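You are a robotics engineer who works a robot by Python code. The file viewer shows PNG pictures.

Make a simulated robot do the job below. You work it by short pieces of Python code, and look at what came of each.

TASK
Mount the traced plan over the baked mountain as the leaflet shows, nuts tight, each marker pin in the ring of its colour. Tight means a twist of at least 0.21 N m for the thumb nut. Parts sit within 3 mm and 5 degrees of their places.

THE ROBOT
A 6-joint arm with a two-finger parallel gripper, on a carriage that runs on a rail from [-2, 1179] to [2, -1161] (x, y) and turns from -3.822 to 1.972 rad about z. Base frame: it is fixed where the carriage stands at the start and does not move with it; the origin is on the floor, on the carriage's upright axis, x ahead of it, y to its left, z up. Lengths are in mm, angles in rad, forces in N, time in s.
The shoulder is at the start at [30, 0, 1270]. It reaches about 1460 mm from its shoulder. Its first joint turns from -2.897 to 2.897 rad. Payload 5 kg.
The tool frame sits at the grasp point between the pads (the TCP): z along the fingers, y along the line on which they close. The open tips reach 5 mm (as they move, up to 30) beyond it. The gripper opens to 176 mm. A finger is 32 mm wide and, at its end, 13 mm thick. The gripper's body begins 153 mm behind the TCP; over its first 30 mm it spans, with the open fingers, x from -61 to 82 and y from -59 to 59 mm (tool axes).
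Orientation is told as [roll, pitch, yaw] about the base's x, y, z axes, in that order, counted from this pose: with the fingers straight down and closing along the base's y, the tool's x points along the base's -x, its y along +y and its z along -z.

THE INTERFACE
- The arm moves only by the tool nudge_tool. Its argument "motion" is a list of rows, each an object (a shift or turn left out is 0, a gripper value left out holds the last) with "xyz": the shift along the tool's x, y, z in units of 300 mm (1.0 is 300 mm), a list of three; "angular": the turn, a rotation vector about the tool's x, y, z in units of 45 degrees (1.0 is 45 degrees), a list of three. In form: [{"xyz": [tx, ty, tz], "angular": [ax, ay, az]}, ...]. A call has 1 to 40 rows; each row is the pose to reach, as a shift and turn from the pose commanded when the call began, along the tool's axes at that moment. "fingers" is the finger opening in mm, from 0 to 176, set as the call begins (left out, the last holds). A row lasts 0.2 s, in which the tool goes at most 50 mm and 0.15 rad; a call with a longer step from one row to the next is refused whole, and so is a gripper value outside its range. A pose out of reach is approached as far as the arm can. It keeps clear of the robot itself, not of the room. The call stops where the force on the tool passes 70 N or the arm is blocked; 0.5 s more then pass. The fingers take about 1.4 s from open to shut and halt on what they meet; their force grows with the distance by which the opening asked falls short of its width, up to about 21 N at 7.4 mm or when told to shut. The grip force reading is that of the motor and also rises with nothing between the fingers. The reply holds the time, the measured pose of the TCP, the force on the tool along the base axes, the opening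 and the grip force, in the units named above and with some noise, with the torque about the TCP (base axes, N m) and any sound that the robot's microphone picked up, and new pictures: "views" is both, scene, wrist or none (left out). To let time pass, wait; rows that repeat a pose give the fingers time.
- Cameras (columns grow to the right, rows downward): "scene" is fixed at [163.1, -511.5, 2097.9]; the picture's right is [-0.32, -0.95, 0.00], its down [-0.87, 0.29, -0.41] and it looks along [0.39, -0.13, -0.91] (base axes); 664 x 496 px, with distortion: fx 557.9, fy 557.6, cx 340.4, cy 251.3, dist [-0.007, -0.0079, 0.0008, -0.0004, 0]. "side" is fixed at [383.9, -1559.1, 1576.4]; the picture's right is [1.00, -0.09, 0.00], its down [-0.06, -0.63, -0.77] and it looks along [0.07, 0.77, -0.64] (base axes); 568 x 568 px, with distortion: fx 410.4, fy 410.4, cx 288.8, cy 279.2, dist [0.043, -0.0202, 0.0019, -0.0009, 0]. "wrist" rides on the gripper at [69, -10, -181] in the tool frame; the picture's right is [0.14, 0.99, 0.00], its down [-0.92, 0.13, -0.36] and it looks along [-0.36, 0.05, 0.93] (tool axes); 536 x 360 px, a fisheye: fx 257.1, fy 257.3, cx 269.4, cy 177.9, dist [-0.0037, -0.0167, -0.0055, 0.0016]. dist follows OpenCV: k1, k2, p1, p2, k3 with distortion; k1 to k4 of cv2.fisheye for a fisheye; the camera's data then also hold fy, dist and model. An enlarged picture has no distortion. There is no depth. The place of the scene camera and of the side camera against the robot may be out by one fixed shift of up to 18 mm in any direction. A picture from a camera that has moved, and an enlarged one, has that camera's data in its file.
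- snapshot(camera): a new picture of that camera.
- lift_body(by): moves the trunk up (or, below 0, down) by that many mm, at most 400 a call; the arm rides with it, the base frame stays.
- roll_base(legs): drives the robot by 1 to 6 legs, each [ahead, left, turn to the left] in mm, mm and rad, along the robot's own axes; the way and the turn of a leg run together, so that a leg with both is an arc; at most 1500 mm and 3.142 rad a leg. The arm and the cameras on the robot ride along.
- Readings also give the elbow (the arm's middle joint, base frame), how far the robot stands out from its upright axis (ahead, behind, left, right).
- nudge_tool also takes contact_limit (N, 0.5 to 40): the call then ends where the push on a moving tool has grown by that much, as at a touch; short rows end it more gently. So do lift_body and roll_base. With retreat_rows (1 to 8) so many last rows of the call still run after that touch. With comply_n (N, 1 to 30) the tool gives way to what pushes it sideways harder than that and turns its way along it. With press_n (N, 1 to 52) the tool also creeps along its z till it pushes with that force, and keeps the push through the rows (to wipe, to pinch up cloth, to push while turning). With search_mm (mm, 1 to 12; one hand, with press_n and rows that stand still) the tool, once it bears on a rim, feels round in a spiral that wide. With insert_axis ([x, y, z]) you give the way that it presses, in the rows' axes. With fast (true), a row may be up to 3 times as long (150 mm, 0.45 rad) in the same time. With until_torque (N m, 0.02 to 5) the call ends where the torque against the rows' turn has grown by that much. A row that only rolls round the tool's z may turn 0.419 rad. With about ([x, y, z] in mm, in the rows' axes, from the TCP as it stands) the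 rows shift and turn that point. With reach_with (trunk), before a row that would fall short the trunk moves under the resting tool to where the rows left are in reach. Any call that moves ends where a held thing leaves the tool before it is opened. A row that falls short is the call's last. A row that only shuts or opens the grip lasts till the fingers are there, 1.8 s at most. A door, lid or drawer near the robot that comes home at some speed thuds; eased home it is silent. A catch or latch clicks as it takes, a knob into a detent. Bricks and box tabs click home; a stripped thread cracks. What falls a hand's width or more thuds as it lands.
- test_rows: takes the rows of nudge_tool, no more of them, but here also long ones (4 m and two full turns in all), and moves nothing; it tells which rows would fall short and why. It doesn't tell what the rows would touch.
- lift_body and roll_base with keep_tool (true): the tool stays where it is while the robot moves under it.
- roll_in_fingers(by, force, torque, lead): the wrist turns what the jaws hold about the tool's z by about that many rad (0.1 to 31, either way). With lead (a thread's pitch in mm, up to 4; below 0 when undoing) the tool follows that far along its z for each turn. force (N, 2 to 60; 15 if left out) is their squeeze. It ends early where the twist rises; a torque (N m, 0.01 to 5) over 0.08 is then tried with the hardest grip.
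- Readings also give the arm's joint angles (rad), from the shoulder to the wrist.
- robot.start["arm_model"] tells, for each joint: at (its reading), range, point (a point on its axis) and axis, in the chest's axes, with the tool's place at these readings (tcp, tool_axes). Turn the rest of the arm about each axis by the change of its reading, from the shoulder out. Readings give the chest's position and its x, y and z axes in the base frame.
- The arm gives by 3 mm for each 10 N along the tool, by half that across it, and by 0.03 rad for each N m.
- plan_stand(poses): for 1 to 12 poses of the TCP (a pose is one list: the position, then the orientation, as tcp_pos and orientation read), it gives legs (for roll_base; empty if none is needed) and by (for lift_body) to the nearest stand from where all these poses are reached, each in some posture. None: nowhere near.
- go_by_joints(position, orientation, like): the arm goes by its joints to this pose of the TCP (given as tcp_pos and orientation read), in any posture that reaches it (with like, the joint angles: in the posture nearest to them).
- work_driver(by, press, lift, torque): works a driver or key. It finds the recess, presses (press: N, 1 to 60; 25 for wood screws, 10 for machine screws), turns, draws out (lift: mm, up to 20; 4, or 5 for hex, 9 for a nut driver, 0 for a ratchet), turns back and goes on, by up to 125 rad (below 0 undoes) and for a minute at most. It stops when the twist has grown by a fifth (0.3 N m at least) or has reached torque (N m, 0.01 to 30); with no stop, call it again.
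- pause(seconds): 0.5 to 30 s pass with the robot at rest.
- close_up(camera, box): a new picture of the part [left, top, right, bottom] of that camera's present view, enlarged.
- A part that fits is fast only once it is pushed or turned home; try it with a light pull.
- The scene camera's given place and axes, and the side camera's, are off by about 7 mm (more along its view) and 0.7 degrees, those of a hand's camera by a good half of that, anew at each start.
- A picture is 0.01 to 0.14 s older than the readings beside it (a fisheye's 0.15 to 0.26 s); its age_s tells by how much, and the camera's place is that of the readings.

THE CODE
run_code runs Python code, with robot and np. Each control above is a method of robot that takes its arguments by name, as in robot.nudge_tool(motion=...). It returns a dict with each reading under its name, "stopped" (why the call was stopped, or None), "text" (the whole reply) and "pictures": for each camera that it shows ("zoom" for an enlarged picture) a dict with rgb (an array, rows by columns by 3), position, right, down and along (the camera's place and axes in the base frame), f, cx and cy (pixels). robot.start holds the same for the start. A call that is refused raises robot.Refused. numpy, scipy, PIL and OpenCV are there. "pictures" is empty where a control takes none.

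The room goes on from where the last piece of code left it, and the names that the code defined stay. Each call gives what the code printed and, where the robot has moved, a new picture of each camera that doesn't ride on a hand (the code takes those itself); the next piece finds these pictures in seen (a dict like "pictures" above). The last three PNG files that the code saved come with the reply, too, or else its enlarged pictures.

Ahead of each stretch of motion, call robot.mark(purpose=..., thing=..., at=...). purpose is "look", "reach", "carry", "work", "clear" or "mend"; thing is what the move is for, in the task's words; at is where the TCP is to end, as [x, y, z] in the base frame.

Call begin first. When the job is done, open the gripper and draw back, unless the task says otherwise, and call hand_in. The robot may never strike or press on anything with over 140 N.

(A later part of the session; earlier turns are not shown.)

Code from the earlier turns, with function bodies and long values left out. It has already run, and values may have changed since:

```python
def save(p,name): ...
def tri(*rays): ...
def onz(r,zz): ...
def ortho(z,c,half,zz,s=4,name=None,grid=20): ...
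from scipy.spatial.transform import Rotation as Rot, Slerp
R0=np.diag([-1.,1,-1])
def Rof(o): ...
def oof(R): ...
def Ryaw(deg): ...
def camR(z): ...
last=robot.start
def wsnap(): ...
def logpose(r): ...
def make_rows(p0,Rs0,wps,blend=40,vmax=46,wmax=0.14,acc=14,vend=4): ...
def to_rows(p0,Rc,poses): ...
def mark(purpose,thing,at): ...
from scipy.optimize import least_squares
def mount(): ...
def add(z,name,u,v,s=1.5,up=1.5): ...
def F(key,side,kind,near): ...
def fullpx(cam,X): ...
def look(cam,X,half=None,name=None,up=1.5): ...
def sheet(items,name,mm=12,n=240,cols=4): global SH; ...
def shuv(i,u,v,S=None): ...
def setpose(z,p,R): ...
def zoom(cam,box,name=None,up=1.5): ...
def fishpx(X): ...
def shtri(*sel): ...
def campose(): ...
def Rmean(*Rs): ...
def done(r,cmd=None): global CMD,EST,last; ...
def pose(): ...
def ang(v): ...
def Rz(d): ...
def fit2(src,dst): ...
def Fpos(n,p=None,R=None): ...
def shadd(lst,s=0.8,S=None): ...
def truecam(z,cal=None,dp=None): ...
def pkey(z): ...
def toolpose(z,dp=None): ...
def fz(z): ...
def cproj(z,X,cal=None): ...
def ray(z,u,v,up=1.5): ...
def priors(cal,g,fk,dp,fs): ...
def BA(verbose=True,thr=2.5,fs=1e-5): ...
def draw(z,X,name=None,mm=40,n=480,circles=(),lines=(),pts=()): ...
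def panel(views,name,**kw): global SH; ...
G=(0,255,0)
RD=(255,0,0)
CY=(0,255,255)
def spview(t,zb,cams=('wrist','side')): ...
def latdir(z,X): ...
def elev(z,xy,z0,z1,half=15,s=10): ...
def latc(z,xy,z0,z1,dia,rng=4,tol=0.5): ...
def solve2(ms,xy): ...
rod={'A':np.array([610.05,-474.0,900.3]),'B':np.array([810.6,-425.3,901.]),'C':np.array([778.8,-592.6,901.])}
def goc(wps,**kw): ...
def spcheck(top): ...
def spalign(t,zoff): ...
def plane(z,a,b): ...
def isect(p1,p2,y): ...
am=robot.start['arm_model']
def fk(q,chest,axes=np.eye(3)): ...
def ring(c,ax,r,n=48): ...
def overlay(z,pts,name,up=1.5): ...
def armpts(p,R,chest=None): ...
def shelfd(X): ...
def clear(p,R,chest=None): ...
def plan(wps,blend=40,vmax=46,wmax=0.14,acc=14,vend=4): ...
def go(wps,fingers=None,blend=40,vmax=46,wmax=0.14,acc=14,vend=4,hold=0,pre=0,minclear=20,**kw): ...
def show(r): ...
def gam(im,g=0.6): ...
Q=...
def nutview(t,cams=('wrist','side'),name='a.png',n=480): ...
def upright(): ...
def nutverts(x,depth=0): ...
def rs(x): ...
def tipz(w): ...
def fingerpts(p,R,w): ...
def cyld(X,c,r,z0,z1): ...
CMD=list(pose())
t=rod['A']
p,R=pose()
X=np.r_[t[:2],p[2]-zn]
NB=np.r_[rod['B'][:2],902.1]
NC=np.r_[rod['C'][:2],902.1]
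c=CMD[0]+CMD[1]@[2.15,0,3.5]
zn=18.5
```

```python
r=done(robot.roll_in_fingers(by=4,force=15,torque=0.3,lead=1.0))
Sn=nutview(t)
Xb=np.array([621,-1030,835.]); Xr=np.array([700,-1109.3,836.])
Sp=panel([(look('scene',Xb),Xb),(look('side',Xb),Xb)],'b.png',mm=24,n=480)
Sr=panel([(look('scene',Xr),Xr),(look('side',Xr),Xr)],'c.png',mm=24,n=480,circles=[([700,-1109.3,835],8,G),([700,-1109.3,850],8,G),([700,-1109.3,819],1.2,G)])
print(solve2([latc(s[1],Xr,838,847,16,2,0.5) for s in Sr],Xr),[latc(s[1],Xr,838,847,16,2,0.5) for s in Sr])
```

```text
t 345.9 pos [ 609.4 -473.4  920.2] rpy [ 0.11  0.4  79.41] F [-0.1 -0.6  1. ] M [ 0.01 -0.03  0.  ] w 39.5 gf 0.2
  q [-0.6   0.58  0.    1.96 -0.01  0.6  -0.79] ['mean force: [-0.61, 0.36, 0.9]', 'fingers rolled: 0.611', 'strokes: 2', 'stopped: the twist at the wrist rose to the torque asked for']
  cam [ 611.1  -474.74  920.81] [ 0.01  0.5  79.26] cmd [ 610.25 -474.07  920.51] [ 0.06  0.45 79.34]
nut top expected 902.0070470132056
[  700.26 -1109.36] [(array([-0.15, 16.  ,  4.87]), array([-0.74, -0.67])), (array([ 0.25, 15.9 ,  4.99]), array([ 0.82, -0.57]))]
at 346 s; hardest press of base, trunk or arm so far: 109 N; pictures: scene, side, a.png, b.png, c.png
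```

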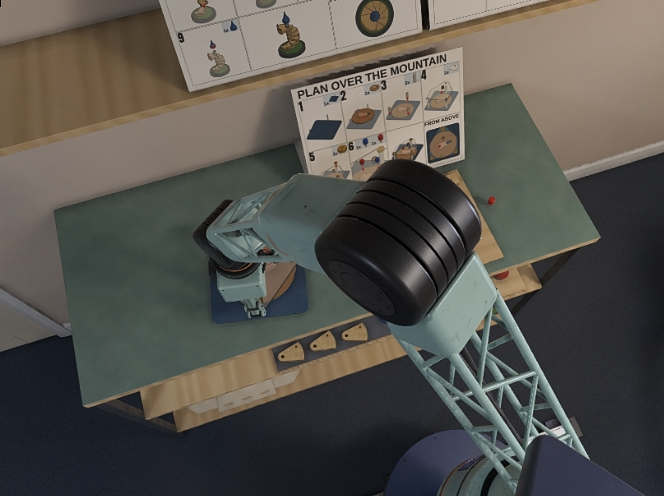

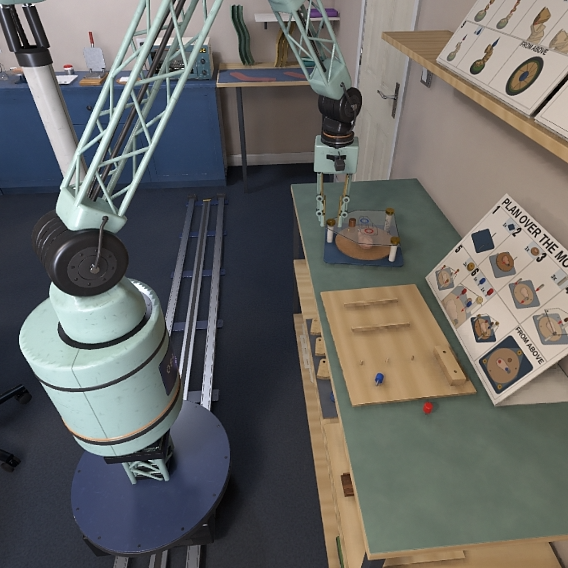

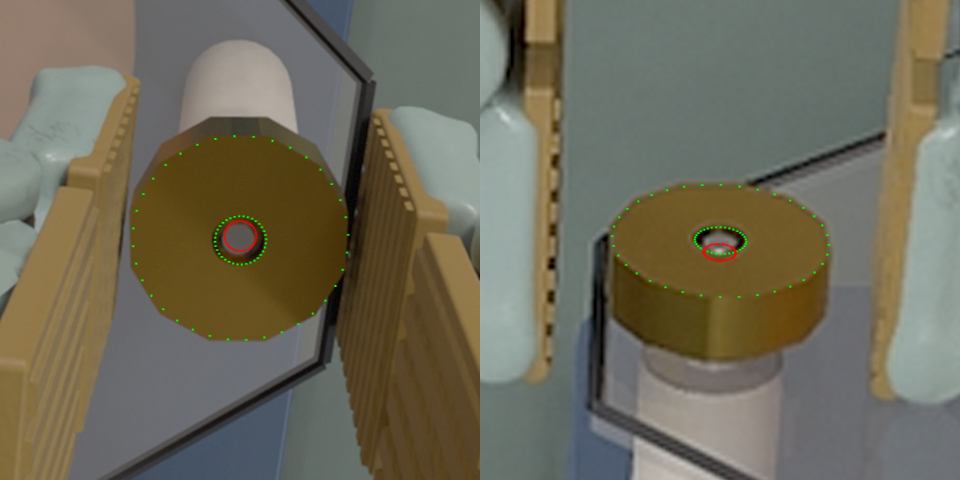

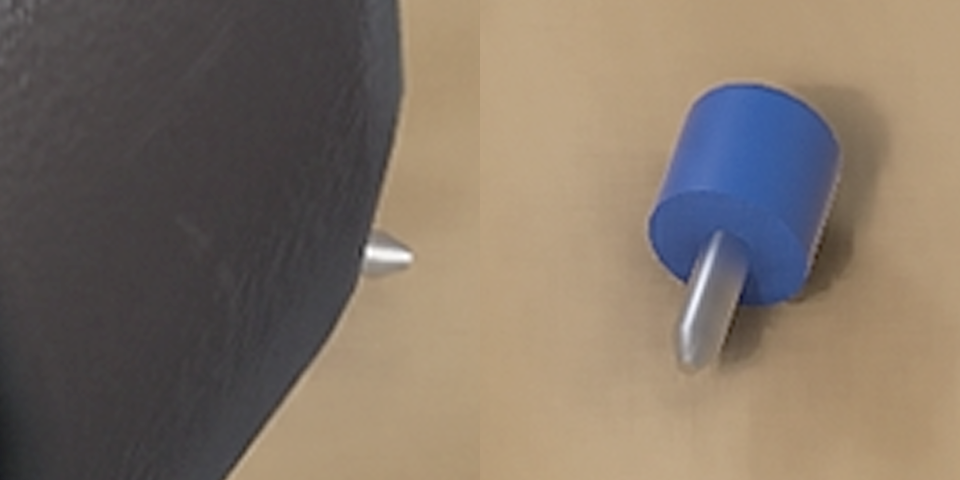

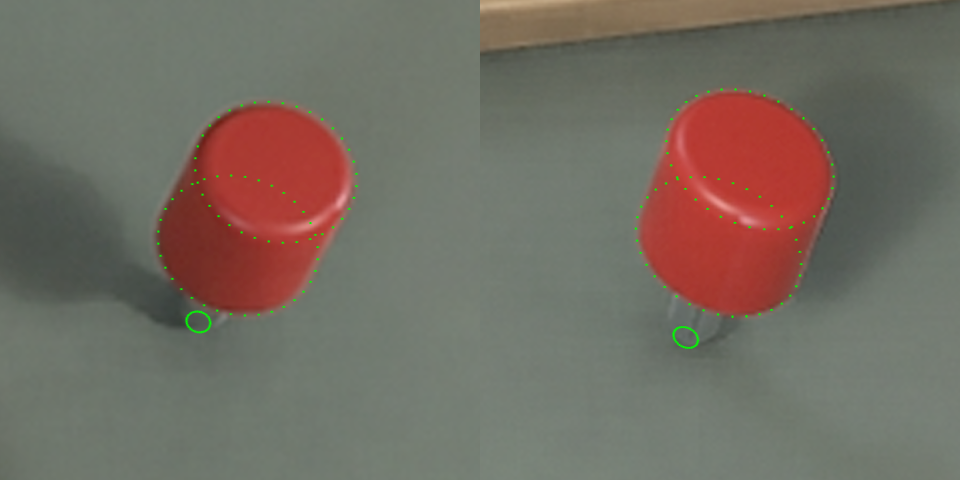

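```python
upright(); c=CMD[0].copy(); pr=np.array([700.26,-1109.36,850.5])
mark('reach','red marker pin',[pr[0],pr[1],865])
go([((c[0],c[1],950),None),((pr[0],pr[1]+15,935),Ryaw(72)),((pr[0],pr[1],893),None)],fingers=30,blend=14,hold=2,pre=0) if False else None
go([((c[0],c[1],950),None),((pr[0],pr[1]+15,935),Ryaw(72)),((pr[0],pr[1],893),None)],fingers=35,blend=14,hold=2)
X=pr-[0,0,8]
Sr=panel([(look('wrist',X),X),(look('side',X),X)],'a.png',mm=24,n=480,circles=[(pr-[0,0,15.5],8,G),(pr-[0,0,0.7],8,G)])
Sq=sheet([(k,look(cm,Q[k]),Q[k]) for cm in('scene','side') for k in('red','blue')],'b.png',cols=4,mm=16,n=300)
Sp=panel([(look('scene',Xb),Xb),(look('side',Xb),Xb),(look('wrist',Xb),Xb)],'c.png',mm=24,n=420)
```

```text
t 350.1 pos [  702.2 -1108.9   895.4] rpy [ 0.11  0.29 72.42] F [0.  0.9 0.8] M [ 0.03 -0.01 -0.02] w 35.0 gf 0.1
  q [ 0.35  0.63  0.    1.93 -0.01  0.58 -1.61] ['mean force: [0.33, -0.68, -0.06]', "joints allow a turn about the tool's z of: [4.538, -1.396]"]
  cam [  700.64 -1109.02   896.63] [ 0.06  0.32 72.36] cmd [  700.26 -1109.36   893.  ] [ 0.  0. 72.]
at 350 s; hardest press of base, trunk or arm so far: 109 N; pictures: scene, side, a.png, b.png, c.png
```

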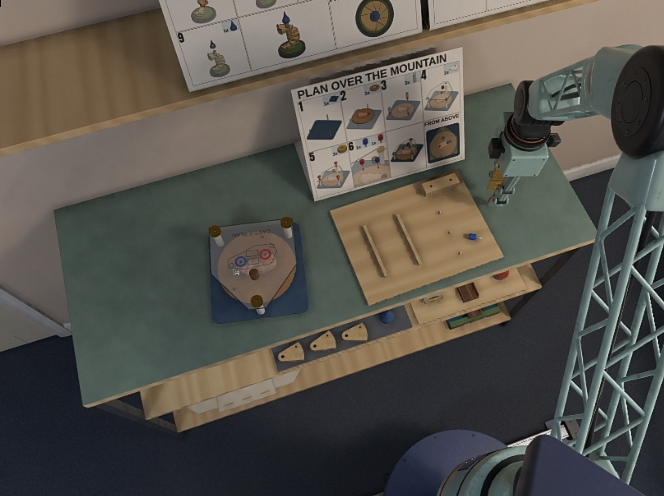

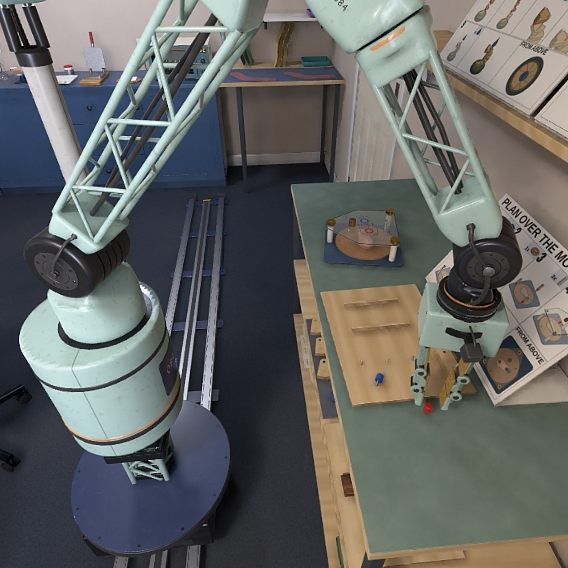

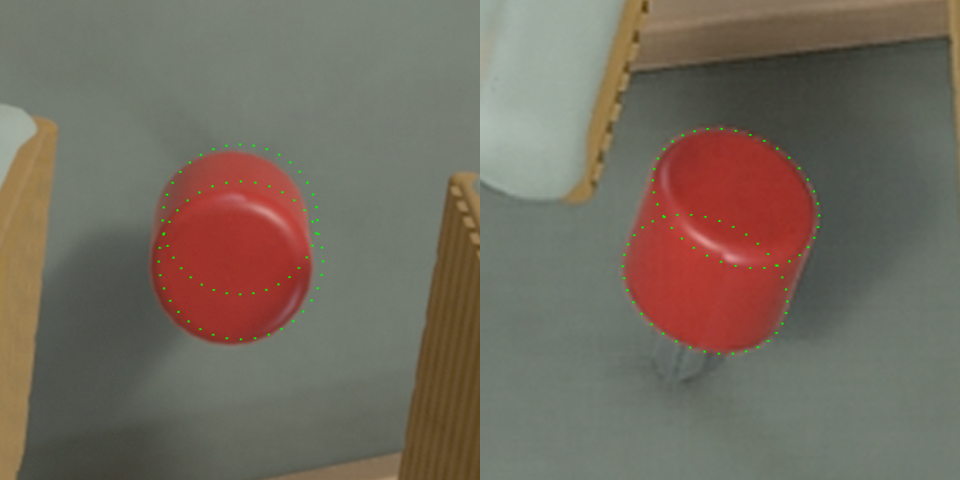

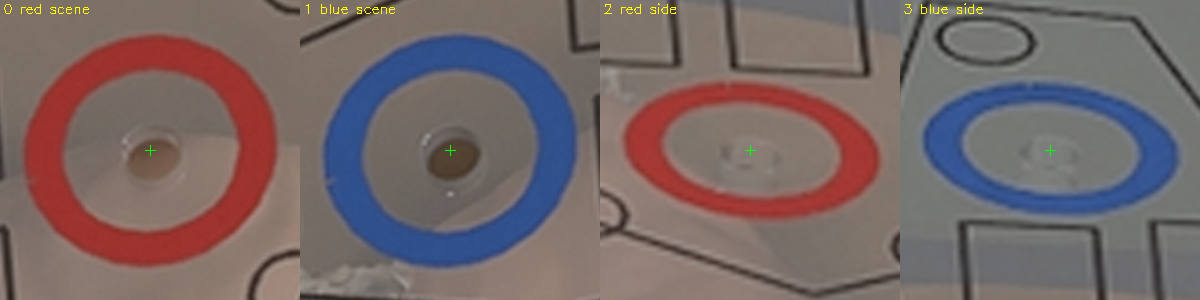

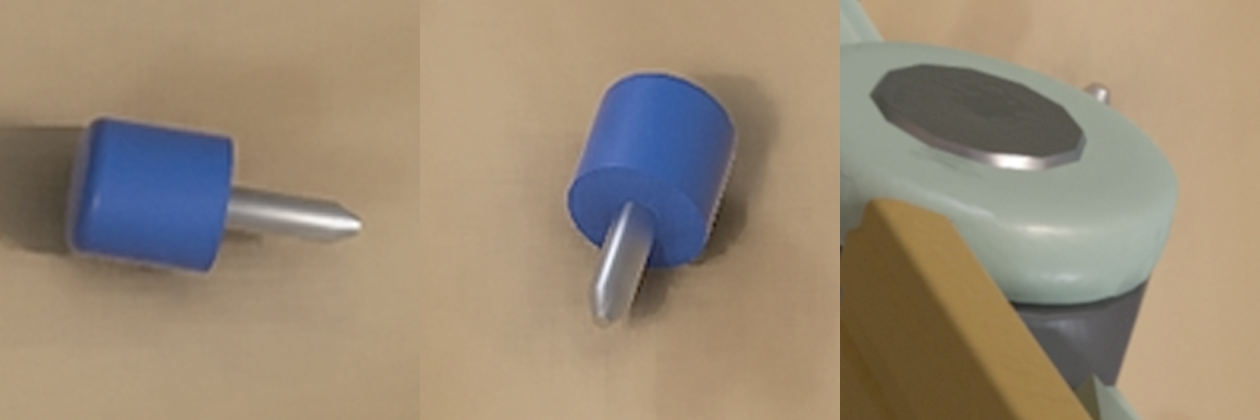

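```python
SH=Sq; Q['red'],e1=shtri((0,150.5,150.5),(2,752,150.5)); Q['blue'],e2=shtri((1,450.5,151),(3,1051.5,149)); print(Q['red'],e1,Q['blue'],e2)
SH=Sp; btip,e1=shtri((0,361,226),(1,602,319)); bbase,e2=shtri((0,224,205),(1,638,217)); print(btip,e1,bbase,e2,np.linalg.norm(btip-bbase),ang(btip-bbase))
z,a,b=shuv(0,232,266.5,Sr); q=onz(ray(z,a,b,1),849.8); print(q)
CMD=[pose()[0],Ryaw(72.2)]
go([((q[0],q[1],885),None),((q[0],q[1],865),None)],fingers=26,blend=4,vmax=15,acc=7,hold=2)
X=np.r_[pose()[0][:2],pr[2]]
Sr=panel([(look('wrist',X),X-[0,0,8]),(look('side',X),X-[0,0,8])],'a.png',mm=24,n=480,circles=[(X-[0,0,15.5],8,G),(X-[0,0,0.7],8,G)])
```

```text
[ 719.13 -522.47  889.2 ] [0.12, 0.12] [ 719.11 -463.45  889.37] [0.15, 0.15]
[  613.46 -1045.17   836.03] [0.2, 0.2] [  621.15 -1031.56   835.62] [0.29, 0.29] 15.637022171214047 -119.48774922921673
[  701.17 -1108.94   849.8 ]
t 351.4 pos [  700.5 -1110.1   865.4] rpy [ 0.11  0.23 72.08] F [-1.1 -0.4 -1.4] M [-0.02 -0.06 -0.01] w 25.6 gf 0.0
  q [ 0.35  0.67  0.    1.94 -0.01  0.53 -1.6 ] ['mean force: [-0.13, 0.19, -0.04]', "joints allow a turn about the tool's z of: [4.538, -1.396]"]
  cam [  700.83 -1109.22   865.93] [ 0.02  0.32 71.96] cmd [  701.17 -1108.94   865.  ] [ 0.   0.  72.2]
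at 351 s; hardest press of base, trunk or arm so far: 109 N; pictures: scene, side, a.png
```

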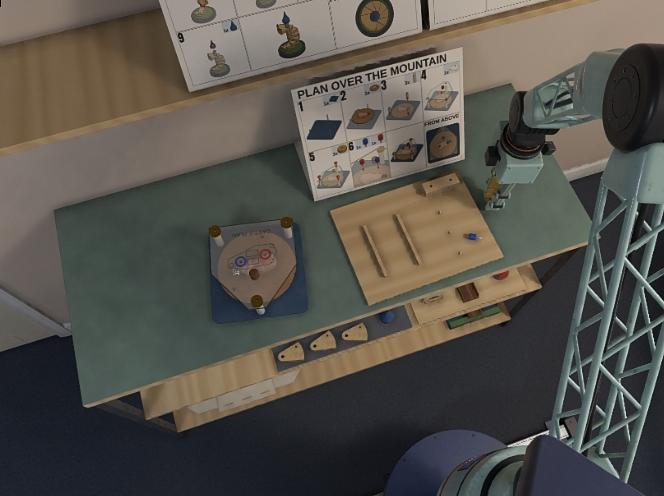

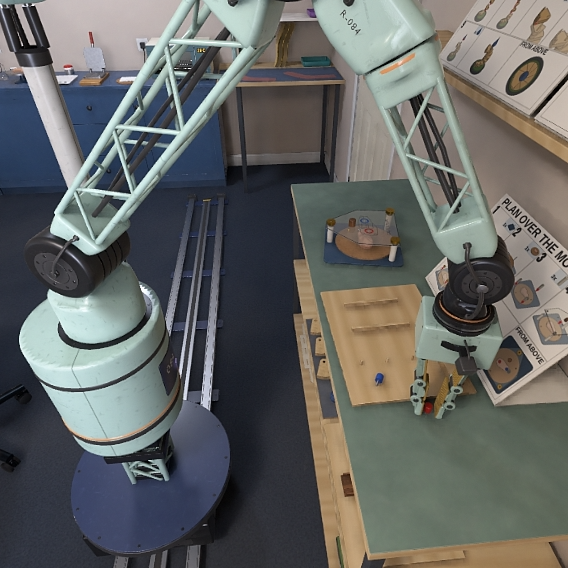

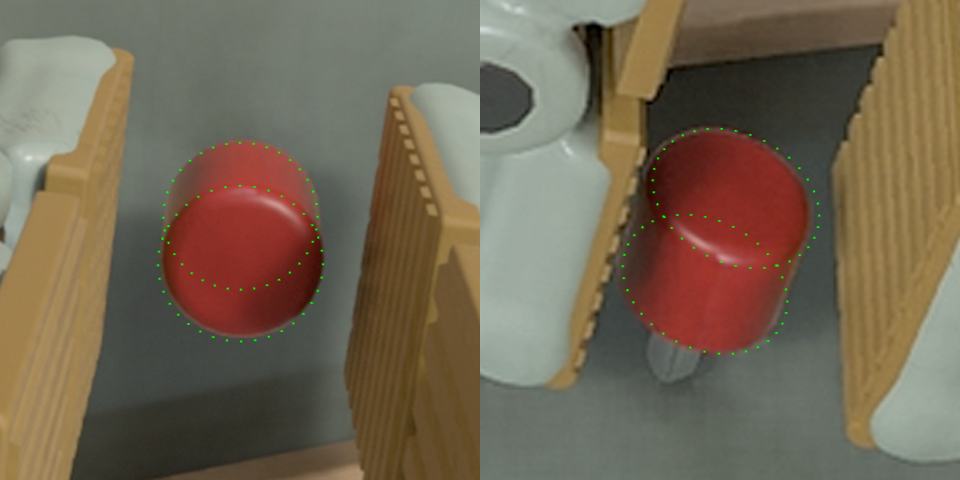

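```python
go([(CMD[0],None)],fingers=0,hold=3)
assert 14<last['grip_width']<17.5
zp_=pose()[0][2]-819.3
c=CMD[0].copy(); t=Q['red']
mark('carry','red marker pin',[t[0],t[1],920])
go([((c[0],c[1],900),None),((c[0]+3,c[1]+100,955),None),((t[0],t[1]-10,962),None),((t[0],t[1],895.3+zp_),None)],hold=2,blend=30,acc=10)
def pinview(t,ztip,cams=('wrist','side','scene')):
    X=np.r_[t[:2],ztip]; print('tip z',ztip)
    return panel([(look(cm,X),X+[0,0,8]) for cm in cams],'a.png',mm=26,n=440,circles=[(X+[0,0,15.7],8,G),(X+[0,0,30.5],8,G),(X,1,G),(t,3,CY),(t,13.5,CY)])
Sr=pinview(t,pose()[0][2]-zp_)
```

```text
t 352.8 pos [  700.7 -1108.9   864.5] rpy [ 0.11  0.23 72.08] F [-0.2 -0.1 -1.1] M [-0.06  0.    0.01] w 15.7 gf 20.3
  q [ 0.35  0.67  0.    1.95 -0.01  0.53 -1.6 ] ['mean force: [0.11, -0.14, 0.22]', "joints allow a turn about the tool's z of: [4.538, -1.396]"]
  cam [  699.91 -1108.27   865.62] [ 0.15  0.34 71.95] cmd [  701.17 -1108.94   865.  ] [ 0.   0.  72.2]
t 356.9 pos [ 719.8 -522.8  936.4] rpy [ 0.    0.23 72.08] F [-0.8 -0.5 -0.7] M [ 0.   -0.05 -0.02] w 15.7 gf 20.6
  q [-0.46  0.64  0.    1.78 -0.01  0.73 -0.79] ['mean force: [0.36, 0.28, -0.58]', "joints allow a turn about the tool's z of: [3.665, -2.094]"]
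  cam [ 720.56 -522.56  937.9 ] [-0.03  0.42 71.97] cmd [ 719.13 -522.47  941.03] [ 0.   0.  72.2]
tip z 891.4214199312629
at 357 s; hardest press of base, trunk or arm so far: 109 N; pictures: scene, side, a.png
```

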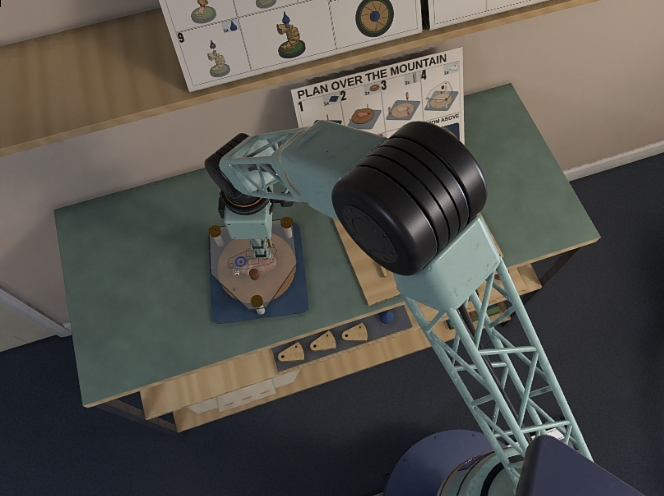

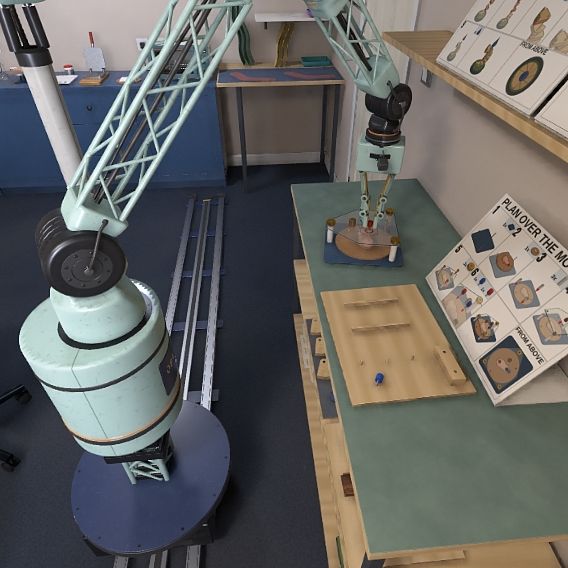

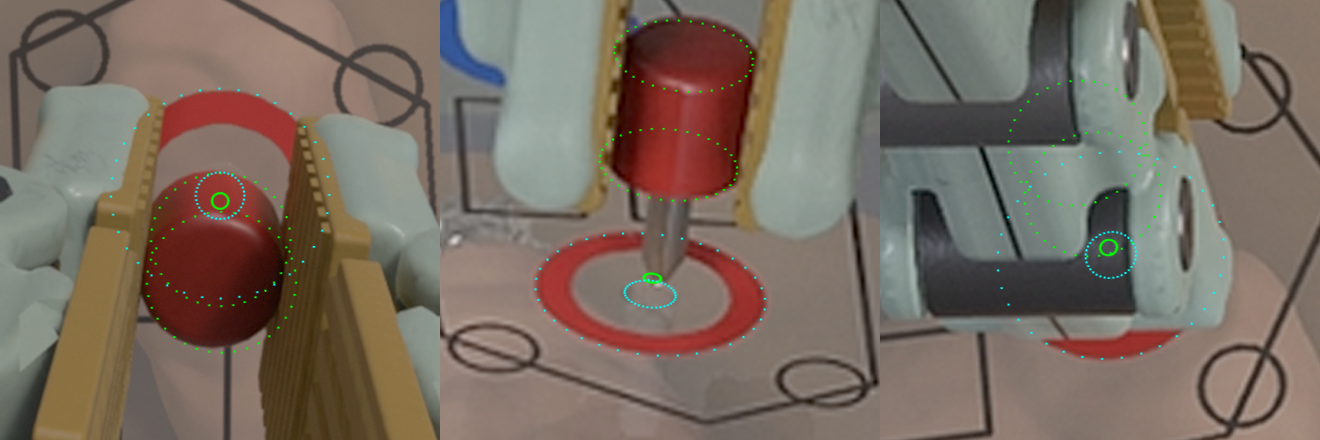

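```python
CMD[0]=pose()[0]
c=CMD[0]+[-0.72,0.7,0]
goc([((c[0],c[1],c[2]-0.7),None),((c[0],c[1],c[2]-20),None)],blend=0.5,vmax=3,acc=1.5,vend=0.8,contact_limit=5)
Sr=pinview(t,pose()[0][2]-zp_,('wrist','side'))
```

```text
t 359.2 pos [ 719.  -520.7  919.4] rpy [ 0.11  0.23 72.08] F [ 0.1 -1.2  0.4] M [-0.03 -0.03 -0.03] w 15.7 gf 21.4
  q [-0.46  0.66  0.    1.79 -0.01  0.7  -0.79] ["joints allow a turn about the tool's z of: [3.665, -2.094]", "stopped in row 8: the force on the tool changed by as much as was asked; the commanded pose now lies on the row's line, as far along as the tool got"]
  cam [ 718.63 -521.77  921.36] [ 0.11  0.3  72.  ] cmd [ 718.82 -521.23  920.38] [ 0.11  0.26 72.04]
tip z 874.6530760113188
at 359 s; hardest press of base, trunk or arm so far: 109 N; pictures: scene, side, a.png
```

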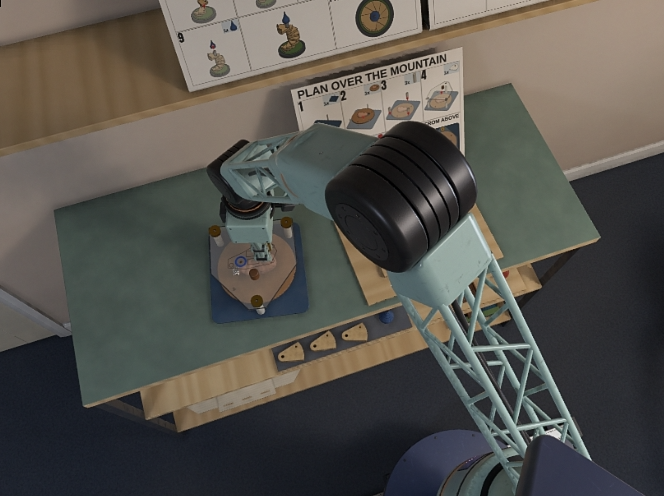

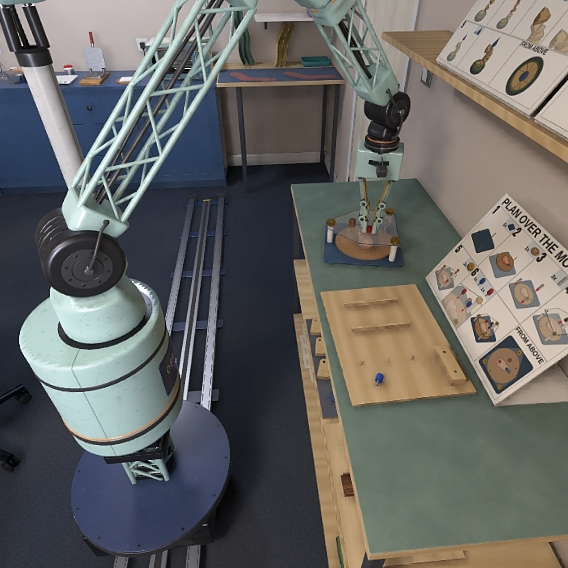

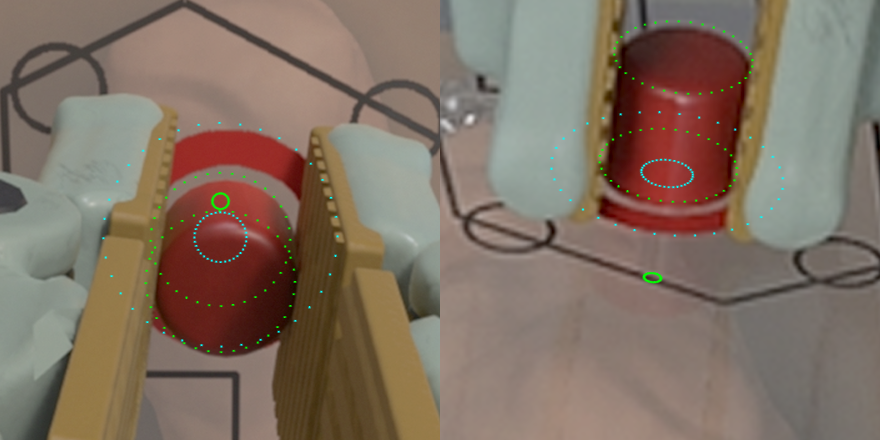

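```python
av=btip-bbase; av[2]=0; av/=np.linalg.norm(av); ez=np.array([0,0,1.]); TH=np.radians(25)
Hc=bbase-7.8*av; Hc[2]=835.2
zt=av*np.cos(TH)-ez*np.sin(TH); xt=av*np.sin(TH)+ez*np.cos(TH); yt=np.cross(zt,xt); Rb=np.array([xt,yt,zt]).T
gb=Hc-0.5*av-6.5*ez-Rb@[-15.7,0,tipz(16)]; print(Hc,gb,np.degrees(oof(Rb)))
def obst(p,R,w):
    Xf=fingerpts(p,R,w); Xa=armpts(p,R)[0]; XX=np.vstack([Xf,Xa]); Lf=XX[(XX[:,1]<-660)&(XX[:,2]<1110)]
    return np.round([Xf[:,2].min(),Xa[:,2].min(),cyld(XX,Q['red'],8,889,905),cyld(XX,rod['C'],14,889,902.3),cyld(XX,rod['B'],14,889,902.3),cyld(XX,[674.3,-485.5],11,889,910),min(list(850+(Lf[:,2]-822)*0.571-Lf[:,0])+[999]),clear(p,R),np.degrees(armpts(p,R)[3])],1)
c=CMD[0].copy(); hb=gb-av*8+ez*22
wps=[((c[0],c[1],950),None),((700,-680,960),None),(hb-av*15+ez*35,Rb),(hb,None)]
wps=[((c[0],c[1],950),None),(hb-av*15+ez*35,Rb),(hb,None)]
ps=plan(wps,blend=20,acc=10)
for p,R in ps+[(gb,Rb)]: print(p,obst(p,R,28))
Ri=Rof([0,-TH,np.radians(-107)]); tip_t=Rb.T@(np.r_[btip[:2],835.2]-gb); print(tip_t,Ri@Rb.T@av)
gi=Q['blue']-ez*9-Ri@tip_t; print(gi,obst(gi,Ri,28))
def ik7(p,R,q0):
    def f(q):
        qq=np.r_[q[:2],0,q[2:]]; Rr=np.eye(3)
        for i in range(7): Rr=Rr@Rot.from_rotvec(np.array(am['axis'][i])*(qq[i]-am['at'][i])).as_matrix()
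        return np.r_[fk(qq,last['chest position'])[1]-p,300*Rot.from_matrix((Rr@R0).T@R).as_rotvec()]
    return least_squares(f,q0).x
q=np.delete(np.array(last['joint angles']),2)
for p,R in ps+[(gb,Rb)]: q=ik7(p,R,q)
print('q pick',q); qpick=q
print(robot.test_rows(motion=to_rows(*CMD,ps+[(gb,Rb)]))['text'])
```

```text
[  624.99 -1024.78   835.2 ] [  634.1  -1008.67   854.42] [ 0.   65.   60.51]
[ 719.46 -521.98  929.05] [ 900.5 1082.     5.8   45.2   93.8   13.5  999.    68.4   46. ]
[ 719.08 -524.39  944.59] [ 916.  1097.6   12.3   47.3   97.4   18.5  999.    61.2   47.3]
[ 715.56 -546.53  947.97] [ 918.3 1096.7   14.8   38.5  120.2   33.9  999.    55.3   50.4]
[ 709.75 -583.18  944.94] [ 913.9 1086.4   42.    30.1  156.9   66.9  269.2   51.2   54. ]
[ 702.81 -626.93  941.32] [ 909.1 1072.8   85.8   45.5  198.1  104.8  999.    49.8   58.1]
[ 695.8  -671.11  937.67] [ 904.6 1057.5  124.6   79.1  217.3  143.7  175.2   51.7   62. ]
[ 688.79 -715.3   934.02] [ 900.5 1041.1  151.4  115.9  232.6  158.2  178.8   59.8   65.7]
[ 681.78 -759.48  930.36] [ 896.9 1023.4  151.3  133.7  246.6  165.5  171.5   73.8   69.2]
[ 674.77 -803.66  926.71] [ 893.7 1004.9  160.8  138.8  256.2  181.4  162.5   83.7   72.4]
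[ 667.76 -847.85  923.06] [890.9 985.5 177.3 148.1 259.4 197.5 153.6  90.1  75.6]
[ 660.75 -892.03  919.41] [888.6 965.6 177.5 146.6 260.3 204.5 143.7  96.1  78.6]
[ 653.81 -935.78  915.79] [886.7 945.4 189.6 143.  258.9 221.6 127.6 101.2  81.7]
[ 647.99 -972.37  912.69] [885.3 928.3 200.5 138.9 263.5 240.8 114.5 104.7  84.2]
[ 643.21 -991.99  900.42] [873.8 909.8 197.7 129.2 265.5 240.2 104.9 108.5  84.6]
[ 639.72 -998.74  884.38] [857.8 893.8 193.8 122.1 265.4 236.8  99.2 111.9  83.3]
[  638.04 -1001.71   876.42] [849.8 885.8 192.  119.  265.4 235.3  96.4 113.5  82.8]
[  634.1  -1008.67   854.42] [827.8 863.8 187.2 110.9 265.6 231.7  87.7 116.4  81.3]
[ 0.3  -0.   46.13] [-0. -0. -1.]
[ 724.73 -445.08  922.3 ] [ 889.6 1020.8   41.1  105.8   35.7   17.4  999.    59.3   77.5]
q pick [-0.15  0.98  1.83 -0.82  1.35 -0.27]
every row is in reach
at 359 s; hardest press of base, trunk or arm so far: 109 N; pictures: scene, side
```

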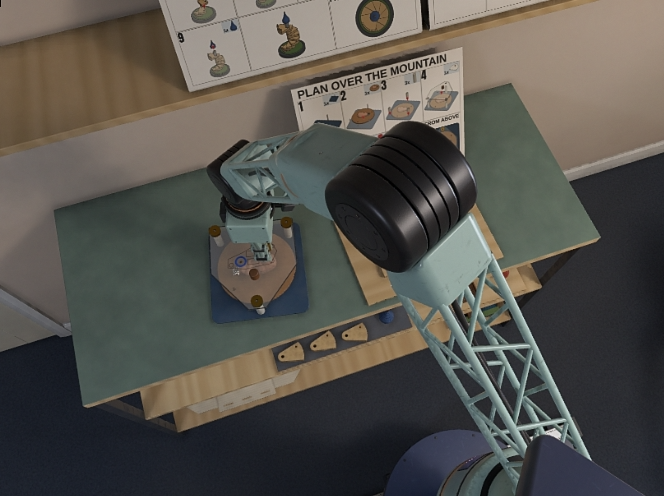

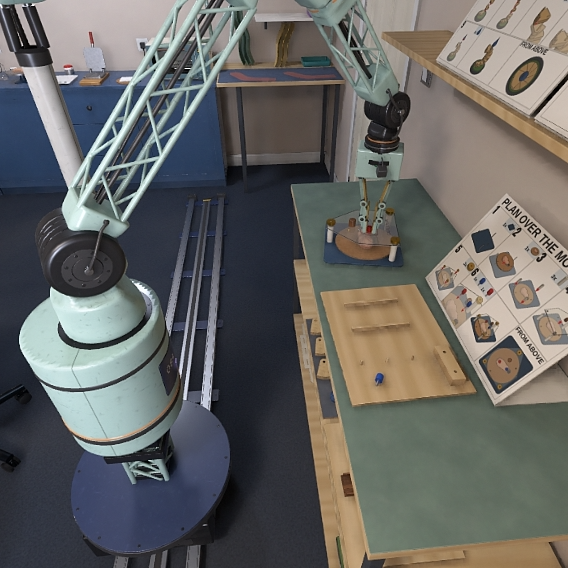

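```python
CMD[1]=Rot.from_euler('xz',[-0.33,-0.1],degrees=True).as_matrix()@CMD[1]
mark('reach','blue marker pin',gb)
go(wps,blend=20,acc=10,fingers=28,pre=2,hold=2,minclear=35)
def pinpts(H,a): return [(v,G) for v in ring(H+7.8*a,a,8,24)]+[(v,G) for v in ring(H-7*a,a,8,24)]+[(H+23.4*a,RD)]
Sp=panel([(look(cm,Hc),Hc+av*6) for cm in('wrist','side','scene')],'a.png',mm=30,n=420,pts=pinpts(Hc,av))
```

```text
t 363.6 pos [  637.5 -1001.5   876.8] rpy [ 0.52 65.03 60.85] F [-0.6 -0.2  0.1] M [-0.03 -0.02  0.02] w 27.7 gf 0.0
  q [-0.16  0.95  0.    1.83 -0.8   1.38 -0.29] ['mean force: [-0.22, -0.18, -0.66]', "joints allow a turn about the tool's z of: [3.142, -2.618]"]
  cam [  637.52 -1000.64   877.26] [ 0.27 65.03 60.67] cmd [  638.04 -1001.71   876.42] [ 0.   65.   60.51]
at 364 s; hardest press of base, trunk or arm so far: 109 N; pictures: scene, side, a.png
```

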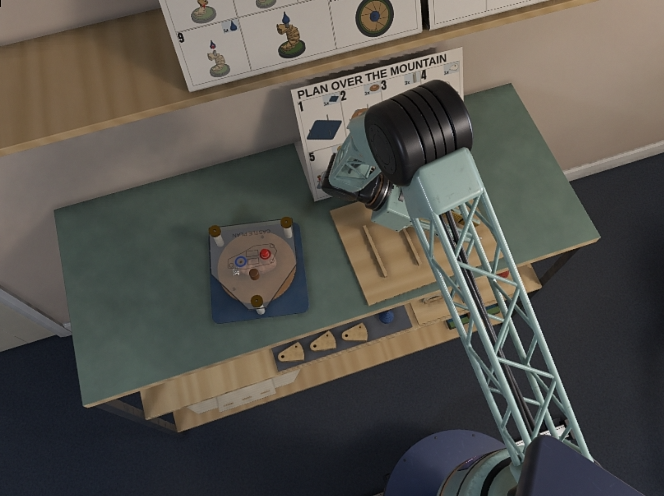

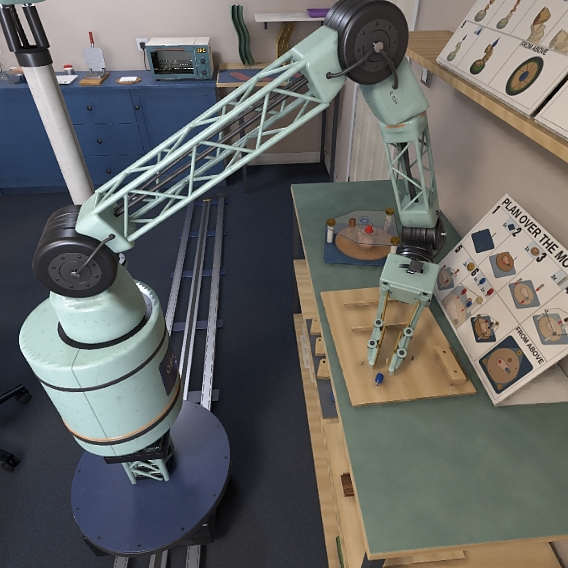

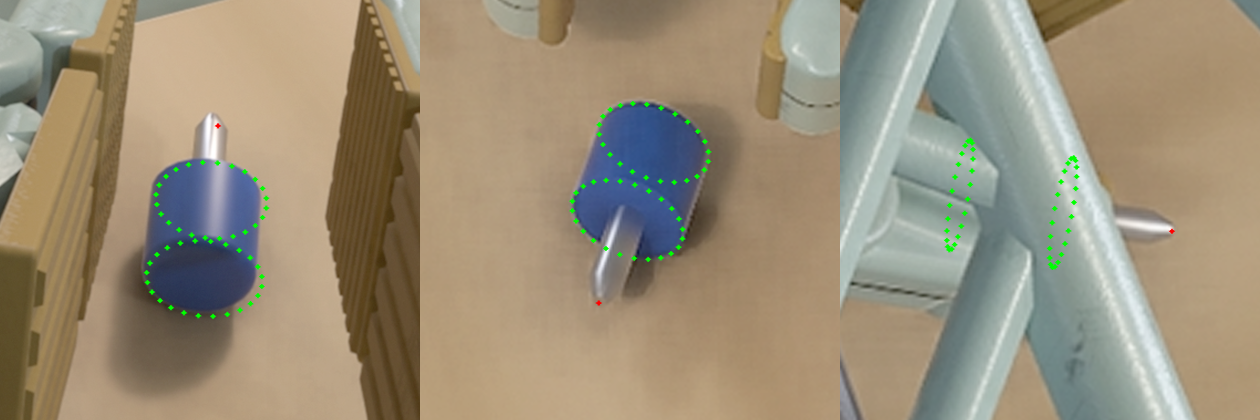

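```python
off=CMD[0]-pose()[0]; g=gb+off-yt*0.6; print(off)
r=go([(g+ez*8,None),(g,None)],vmax=5,acc=4,vend=2,blend=4,hold=2,contact_limit=3)
p,R=pose(); print('head in tool',R.T@(Hc-p),'wanted',Rb.T@(Hc-gb))
Sp=panel([(look(cm,Hc),Hc+av*6) for cm in('wrist','side')],'a.png',mm=30,n=480,pts=pinpts(Hc,av)+[(p+R@[sx*15.7,sy*14,tipz(28)],CY) for sx in(-1,1) for sy in(-1,1)])
```

```text
[ 0.26 -0.32 -0.31]
t 365.4 pos [  633.3 -1008.6   854.1] rpy [ 0.4  64.92 60.85] F [ 0.   0.5 -0.2] M [-0.01  0.04  0.01] w 27.7 gf 0.0
  q [-0.15  0.98  0.    1.83 -0.82  1.35 -0.27] ['mean force: [-0.02, 0.24, 0.03]', "joints allow a turn about the tool's z of: [3.142, -2.618]"]
  cam [  634.63 -1009.52   855.48] [ 0.19 65.08 60.69] cmd [  634.89 -1009.28   854.11] [ 0.   65.   60.51]
head in tool [-9.75  0.51 24.65] wanted [-9.6  -0.   24.89]
at 365 s; hardest press of base, trunk or arm so far: 109 N; pictures: scene, side, a.png
```

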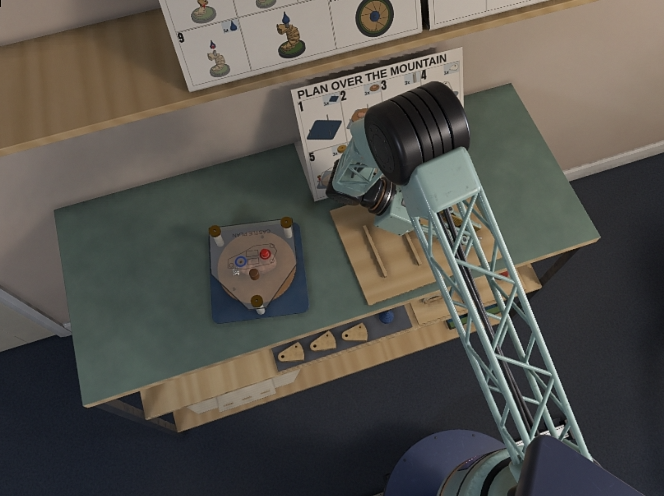

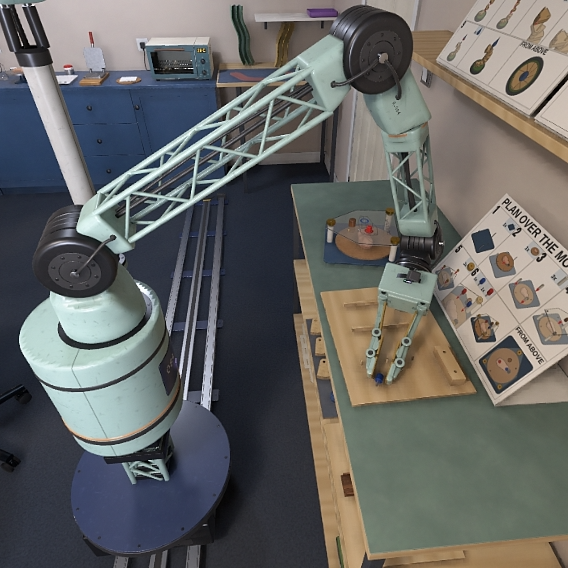

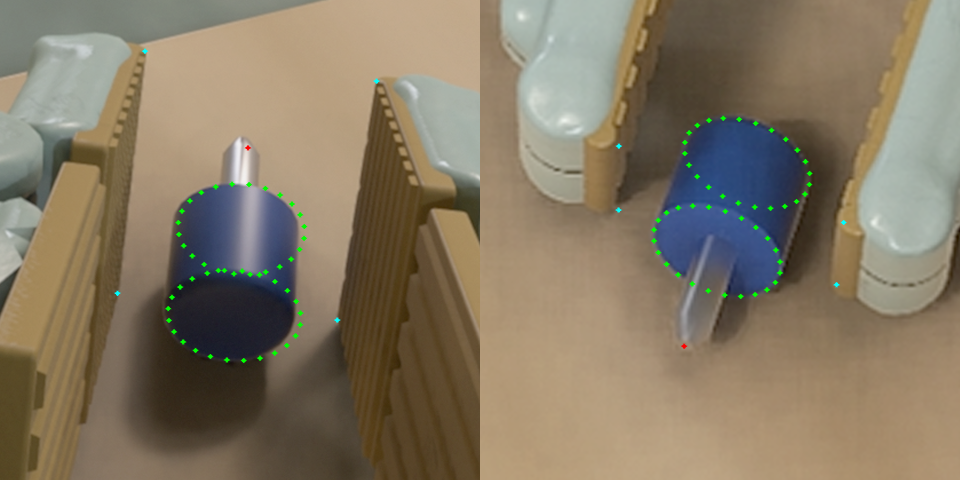

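```python
go([(CMD[0],None)],fingers=0,hold=3)
p,R=pose()
Sp=panel([(look(cm,Hc),Hc+av*6) for cm in('wrist','side','scene')],'a.png',mm=26,n=440,pts=pinpts(Hc,av))
tip_t=R.T@(btip-p); tip_t[1]=0; H_t=R.T@(Hc-p); H_t[1]=0; ax_t=(tip_t-H_t)/np.linalg.norm(tip_t-H_t); th_i=np.arctan2(ax_t[0],ax_t[2]); print(tip_t,H_t,np.degrees(th_i))
Ri=Rof([0,-th_i,np.radians(-107)]); hi=Q['blue']+ez*10-Ri@tip_t
c=CMD[0].copy()
wps=[(c+ez*45,None),(c+[10,70,105],Rb@Rot.from_euler('z',12,degrees=True).as_matrix()),(hi+[-4,-15,38],Ri),(hi,None)]
ps=plan(wps,blend=25,acc=10,vmax=40,wmax=0.13); q=np.delete(np.array(last['joint angles']),2)
for p,R in ps: q=ik7(p,R,q); print(np.round(p+R@tip_t),obst(p,R,16),q[3:])
```

```text
t 367.1 pos [  633.3 -1008.6   854.1] rpy [ 0.4  64.92 60.85] F [0.5 0.2 0.1] M [ 0.02 -0.04  0.  ] w 15.6 gf 20.6
  q [-0.15  0.98  0.    1.83 -0.82  1.35 -0.27] ['mean force: [0.01, -0.03, 0.07]', "joints allow a turn about the tool's z of: [3.142, -2.618]"]
  cam [  634.63 -1009.49   855.45] [ 0.19 65.07 60.69] cmd [  634.89 -1009.28   854.11] [ 0.   65.   60.51]
[ 0.92  0.   45.54] [-9.73  0.   24.66] 27.03592392128131
[  614. -1046.   844.] [836.8 872.1 191.2 116.2 268.5 235.4  91.7 115.6  81.7] [-0.82  1.36 -0.27]
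[  614. -1045.   862.] [854.8 890.1 199.1 127.5 274.2 241.6 102.  114.   82.5] [-0.81  1.37 -0.29]
[  616. -1037.   886.] [878.1 912.7 204.3 137.6 275.7 245.5 114.1 111.2  84. ] [-0.8   1.4  -0.29]
[  619. -1011.   910.] [900.9 932.9 200.1 141.3 264.2 239.4 124.  106.2  86.4] [-0.77  1.44 -0.23]
[ 623. -982.  934.] [922.8 952.2 193.  139.8 253.4 227.7 133.6  99.9  89.1] [-0.73  1.48 -0.16]
[ 626. -957.  941.] [928.8 958.1 182.1 127.3 247.5 219.3 132.   90.8  88.7] [-0.68  1.52 -0.07]
[ 628. -934.  941.] [928.1 959.1 176.1 118.1 242.9 216.  128.4  82.2  87.1] [-0.63  1.55  0.03]
[ 630. -911.  941.] [927.6 961.4 174.9 115.2 240.9 216.7 127.6  73.8  85.7] [-0.58  1.57  0.14]
[ 633. -888.  941.] [927.3 965.2 177.8 117.9 234.9 220.7 129.7  65.9  84.5] [-0.53  1.58  0.24]
[ 635. -865.  940.] [927.2 970.3 184.1 113.5 229.7 227.1 134.5  58.8  83.7] [-0.48  1.6   0.35]
[ 638. -841.  940.] [927.4 976.6 181.5 108.1 227.5 223.9 141.9  51.8  83.2] [-0.44  1.6   0.47]
[ 642. -818.  939.] [927.8 984.1 179.9 106.9 228.  203.2 146.2  45.3  83.1] [-0.4   1.6   0.58]
[ 645. -795.  939.] [928.5 992.8 175.8 109.4 230.7 184.8 139.9  39.6  83.2] [-0.36  1.6   0.7 ]
[ 649. -772.  938.] [ 929.5 1002.3  161.8  114.9  234.9  169.3  195.8   33.9   83.6] [-0.32  1.59  0.82]
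[ 653. -749.  937.] [ 930.7 1012.7  151.5  111.6  219.2  157.4  202.6   29.1   84.3] [-0.29  1.58  0.94]
[ 657. -726.  937.] [ 932.2 1023.8  138.1  103.4  200.6  149.4  199.7   25.3   85.2] [-0.26  1.56  1.07]
[ 662. -703.  936.] [ 933.9 1035.4  124.9   93.5  184.3  145.6  202.1   21.1   86.4] [-0.23  1.54  1.19]
[ 666. -680.  936.] [ 935.9 1047.2  106.9   82.1  170.6  138.   209.7   18.3   87.7] [-0.22  1.52  1.32]
[ 671. -658.  935.] [ 935.6 1047.2   90.6   74.   160.1  122.9  225.9   17.    89.1] [-0.2   1.49  1.45]
[ 676. -635.  935.] [ 935.7 1047.5   76.8   69.9  153.   109.5  999.    15.8   89.4] [-0.19  1.47  1.58]
[ 681. -613.  935.] [ 936.  1048.6   65.3   67.9  149.6   96.4  999.    14.8   87.9] [-0.19  1.44  1.72]
[ 687. -591.  935.] [ 936.8 1050.4   49.6   64.7  142.7   80.9  999.    15.1   86.5] [-0.19  1.42  1.86]
[ 692. -570.  935.] [ 937.9 1053.    37.    65.5  127.6   65.8  999.    11.8   85.2] [-0.2   1.39  2.  ]
[ 697. -548.  935.] [ 939.4 1056.3   34.4   71.3  114.2   51.1  999.     8.    84.1] [-0.21  1.37  2.14]
[ 703. -527.  936.] [ 941.3 1060.2   37.5   81.2  102.9   41.4  999.     8.1   83.3] [-0.22  1.36  2.29]
[ 708. -505.  936.] [ 943.5 1064.8   47.7   94.1   93.6   39.3  999.    12.4   82.8] [-0.25  1.35  2.43]
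[ 713. -486.  936.] [ 945.3 1069.    57.7  107.9   82.3   44.3  999.    17.5   82.7] [-0.27  1.35  2.57]
[ 717. -473.  924.] [ 933.2 1057.8   53.1  111.2   68.6   38.6  999.    28.3   82.2] [-0.28  1.34  2.63]
[ 718. -467.  907.] [ 916.9 1041.4   46.7  111.    56.9   27.8  999.    39.6   81.5] [-0.28  1.33  2.64]
[ 719. -463.  899.] [ 908.9 1033.5   45.7  111.8   51.5   24.5  999.    46.1   81.2] [-0.28  1.33  2.64]
at 367 s; hardest press of base, trunk or arm so far: 109 N; pictures: scene, side, a.png
```

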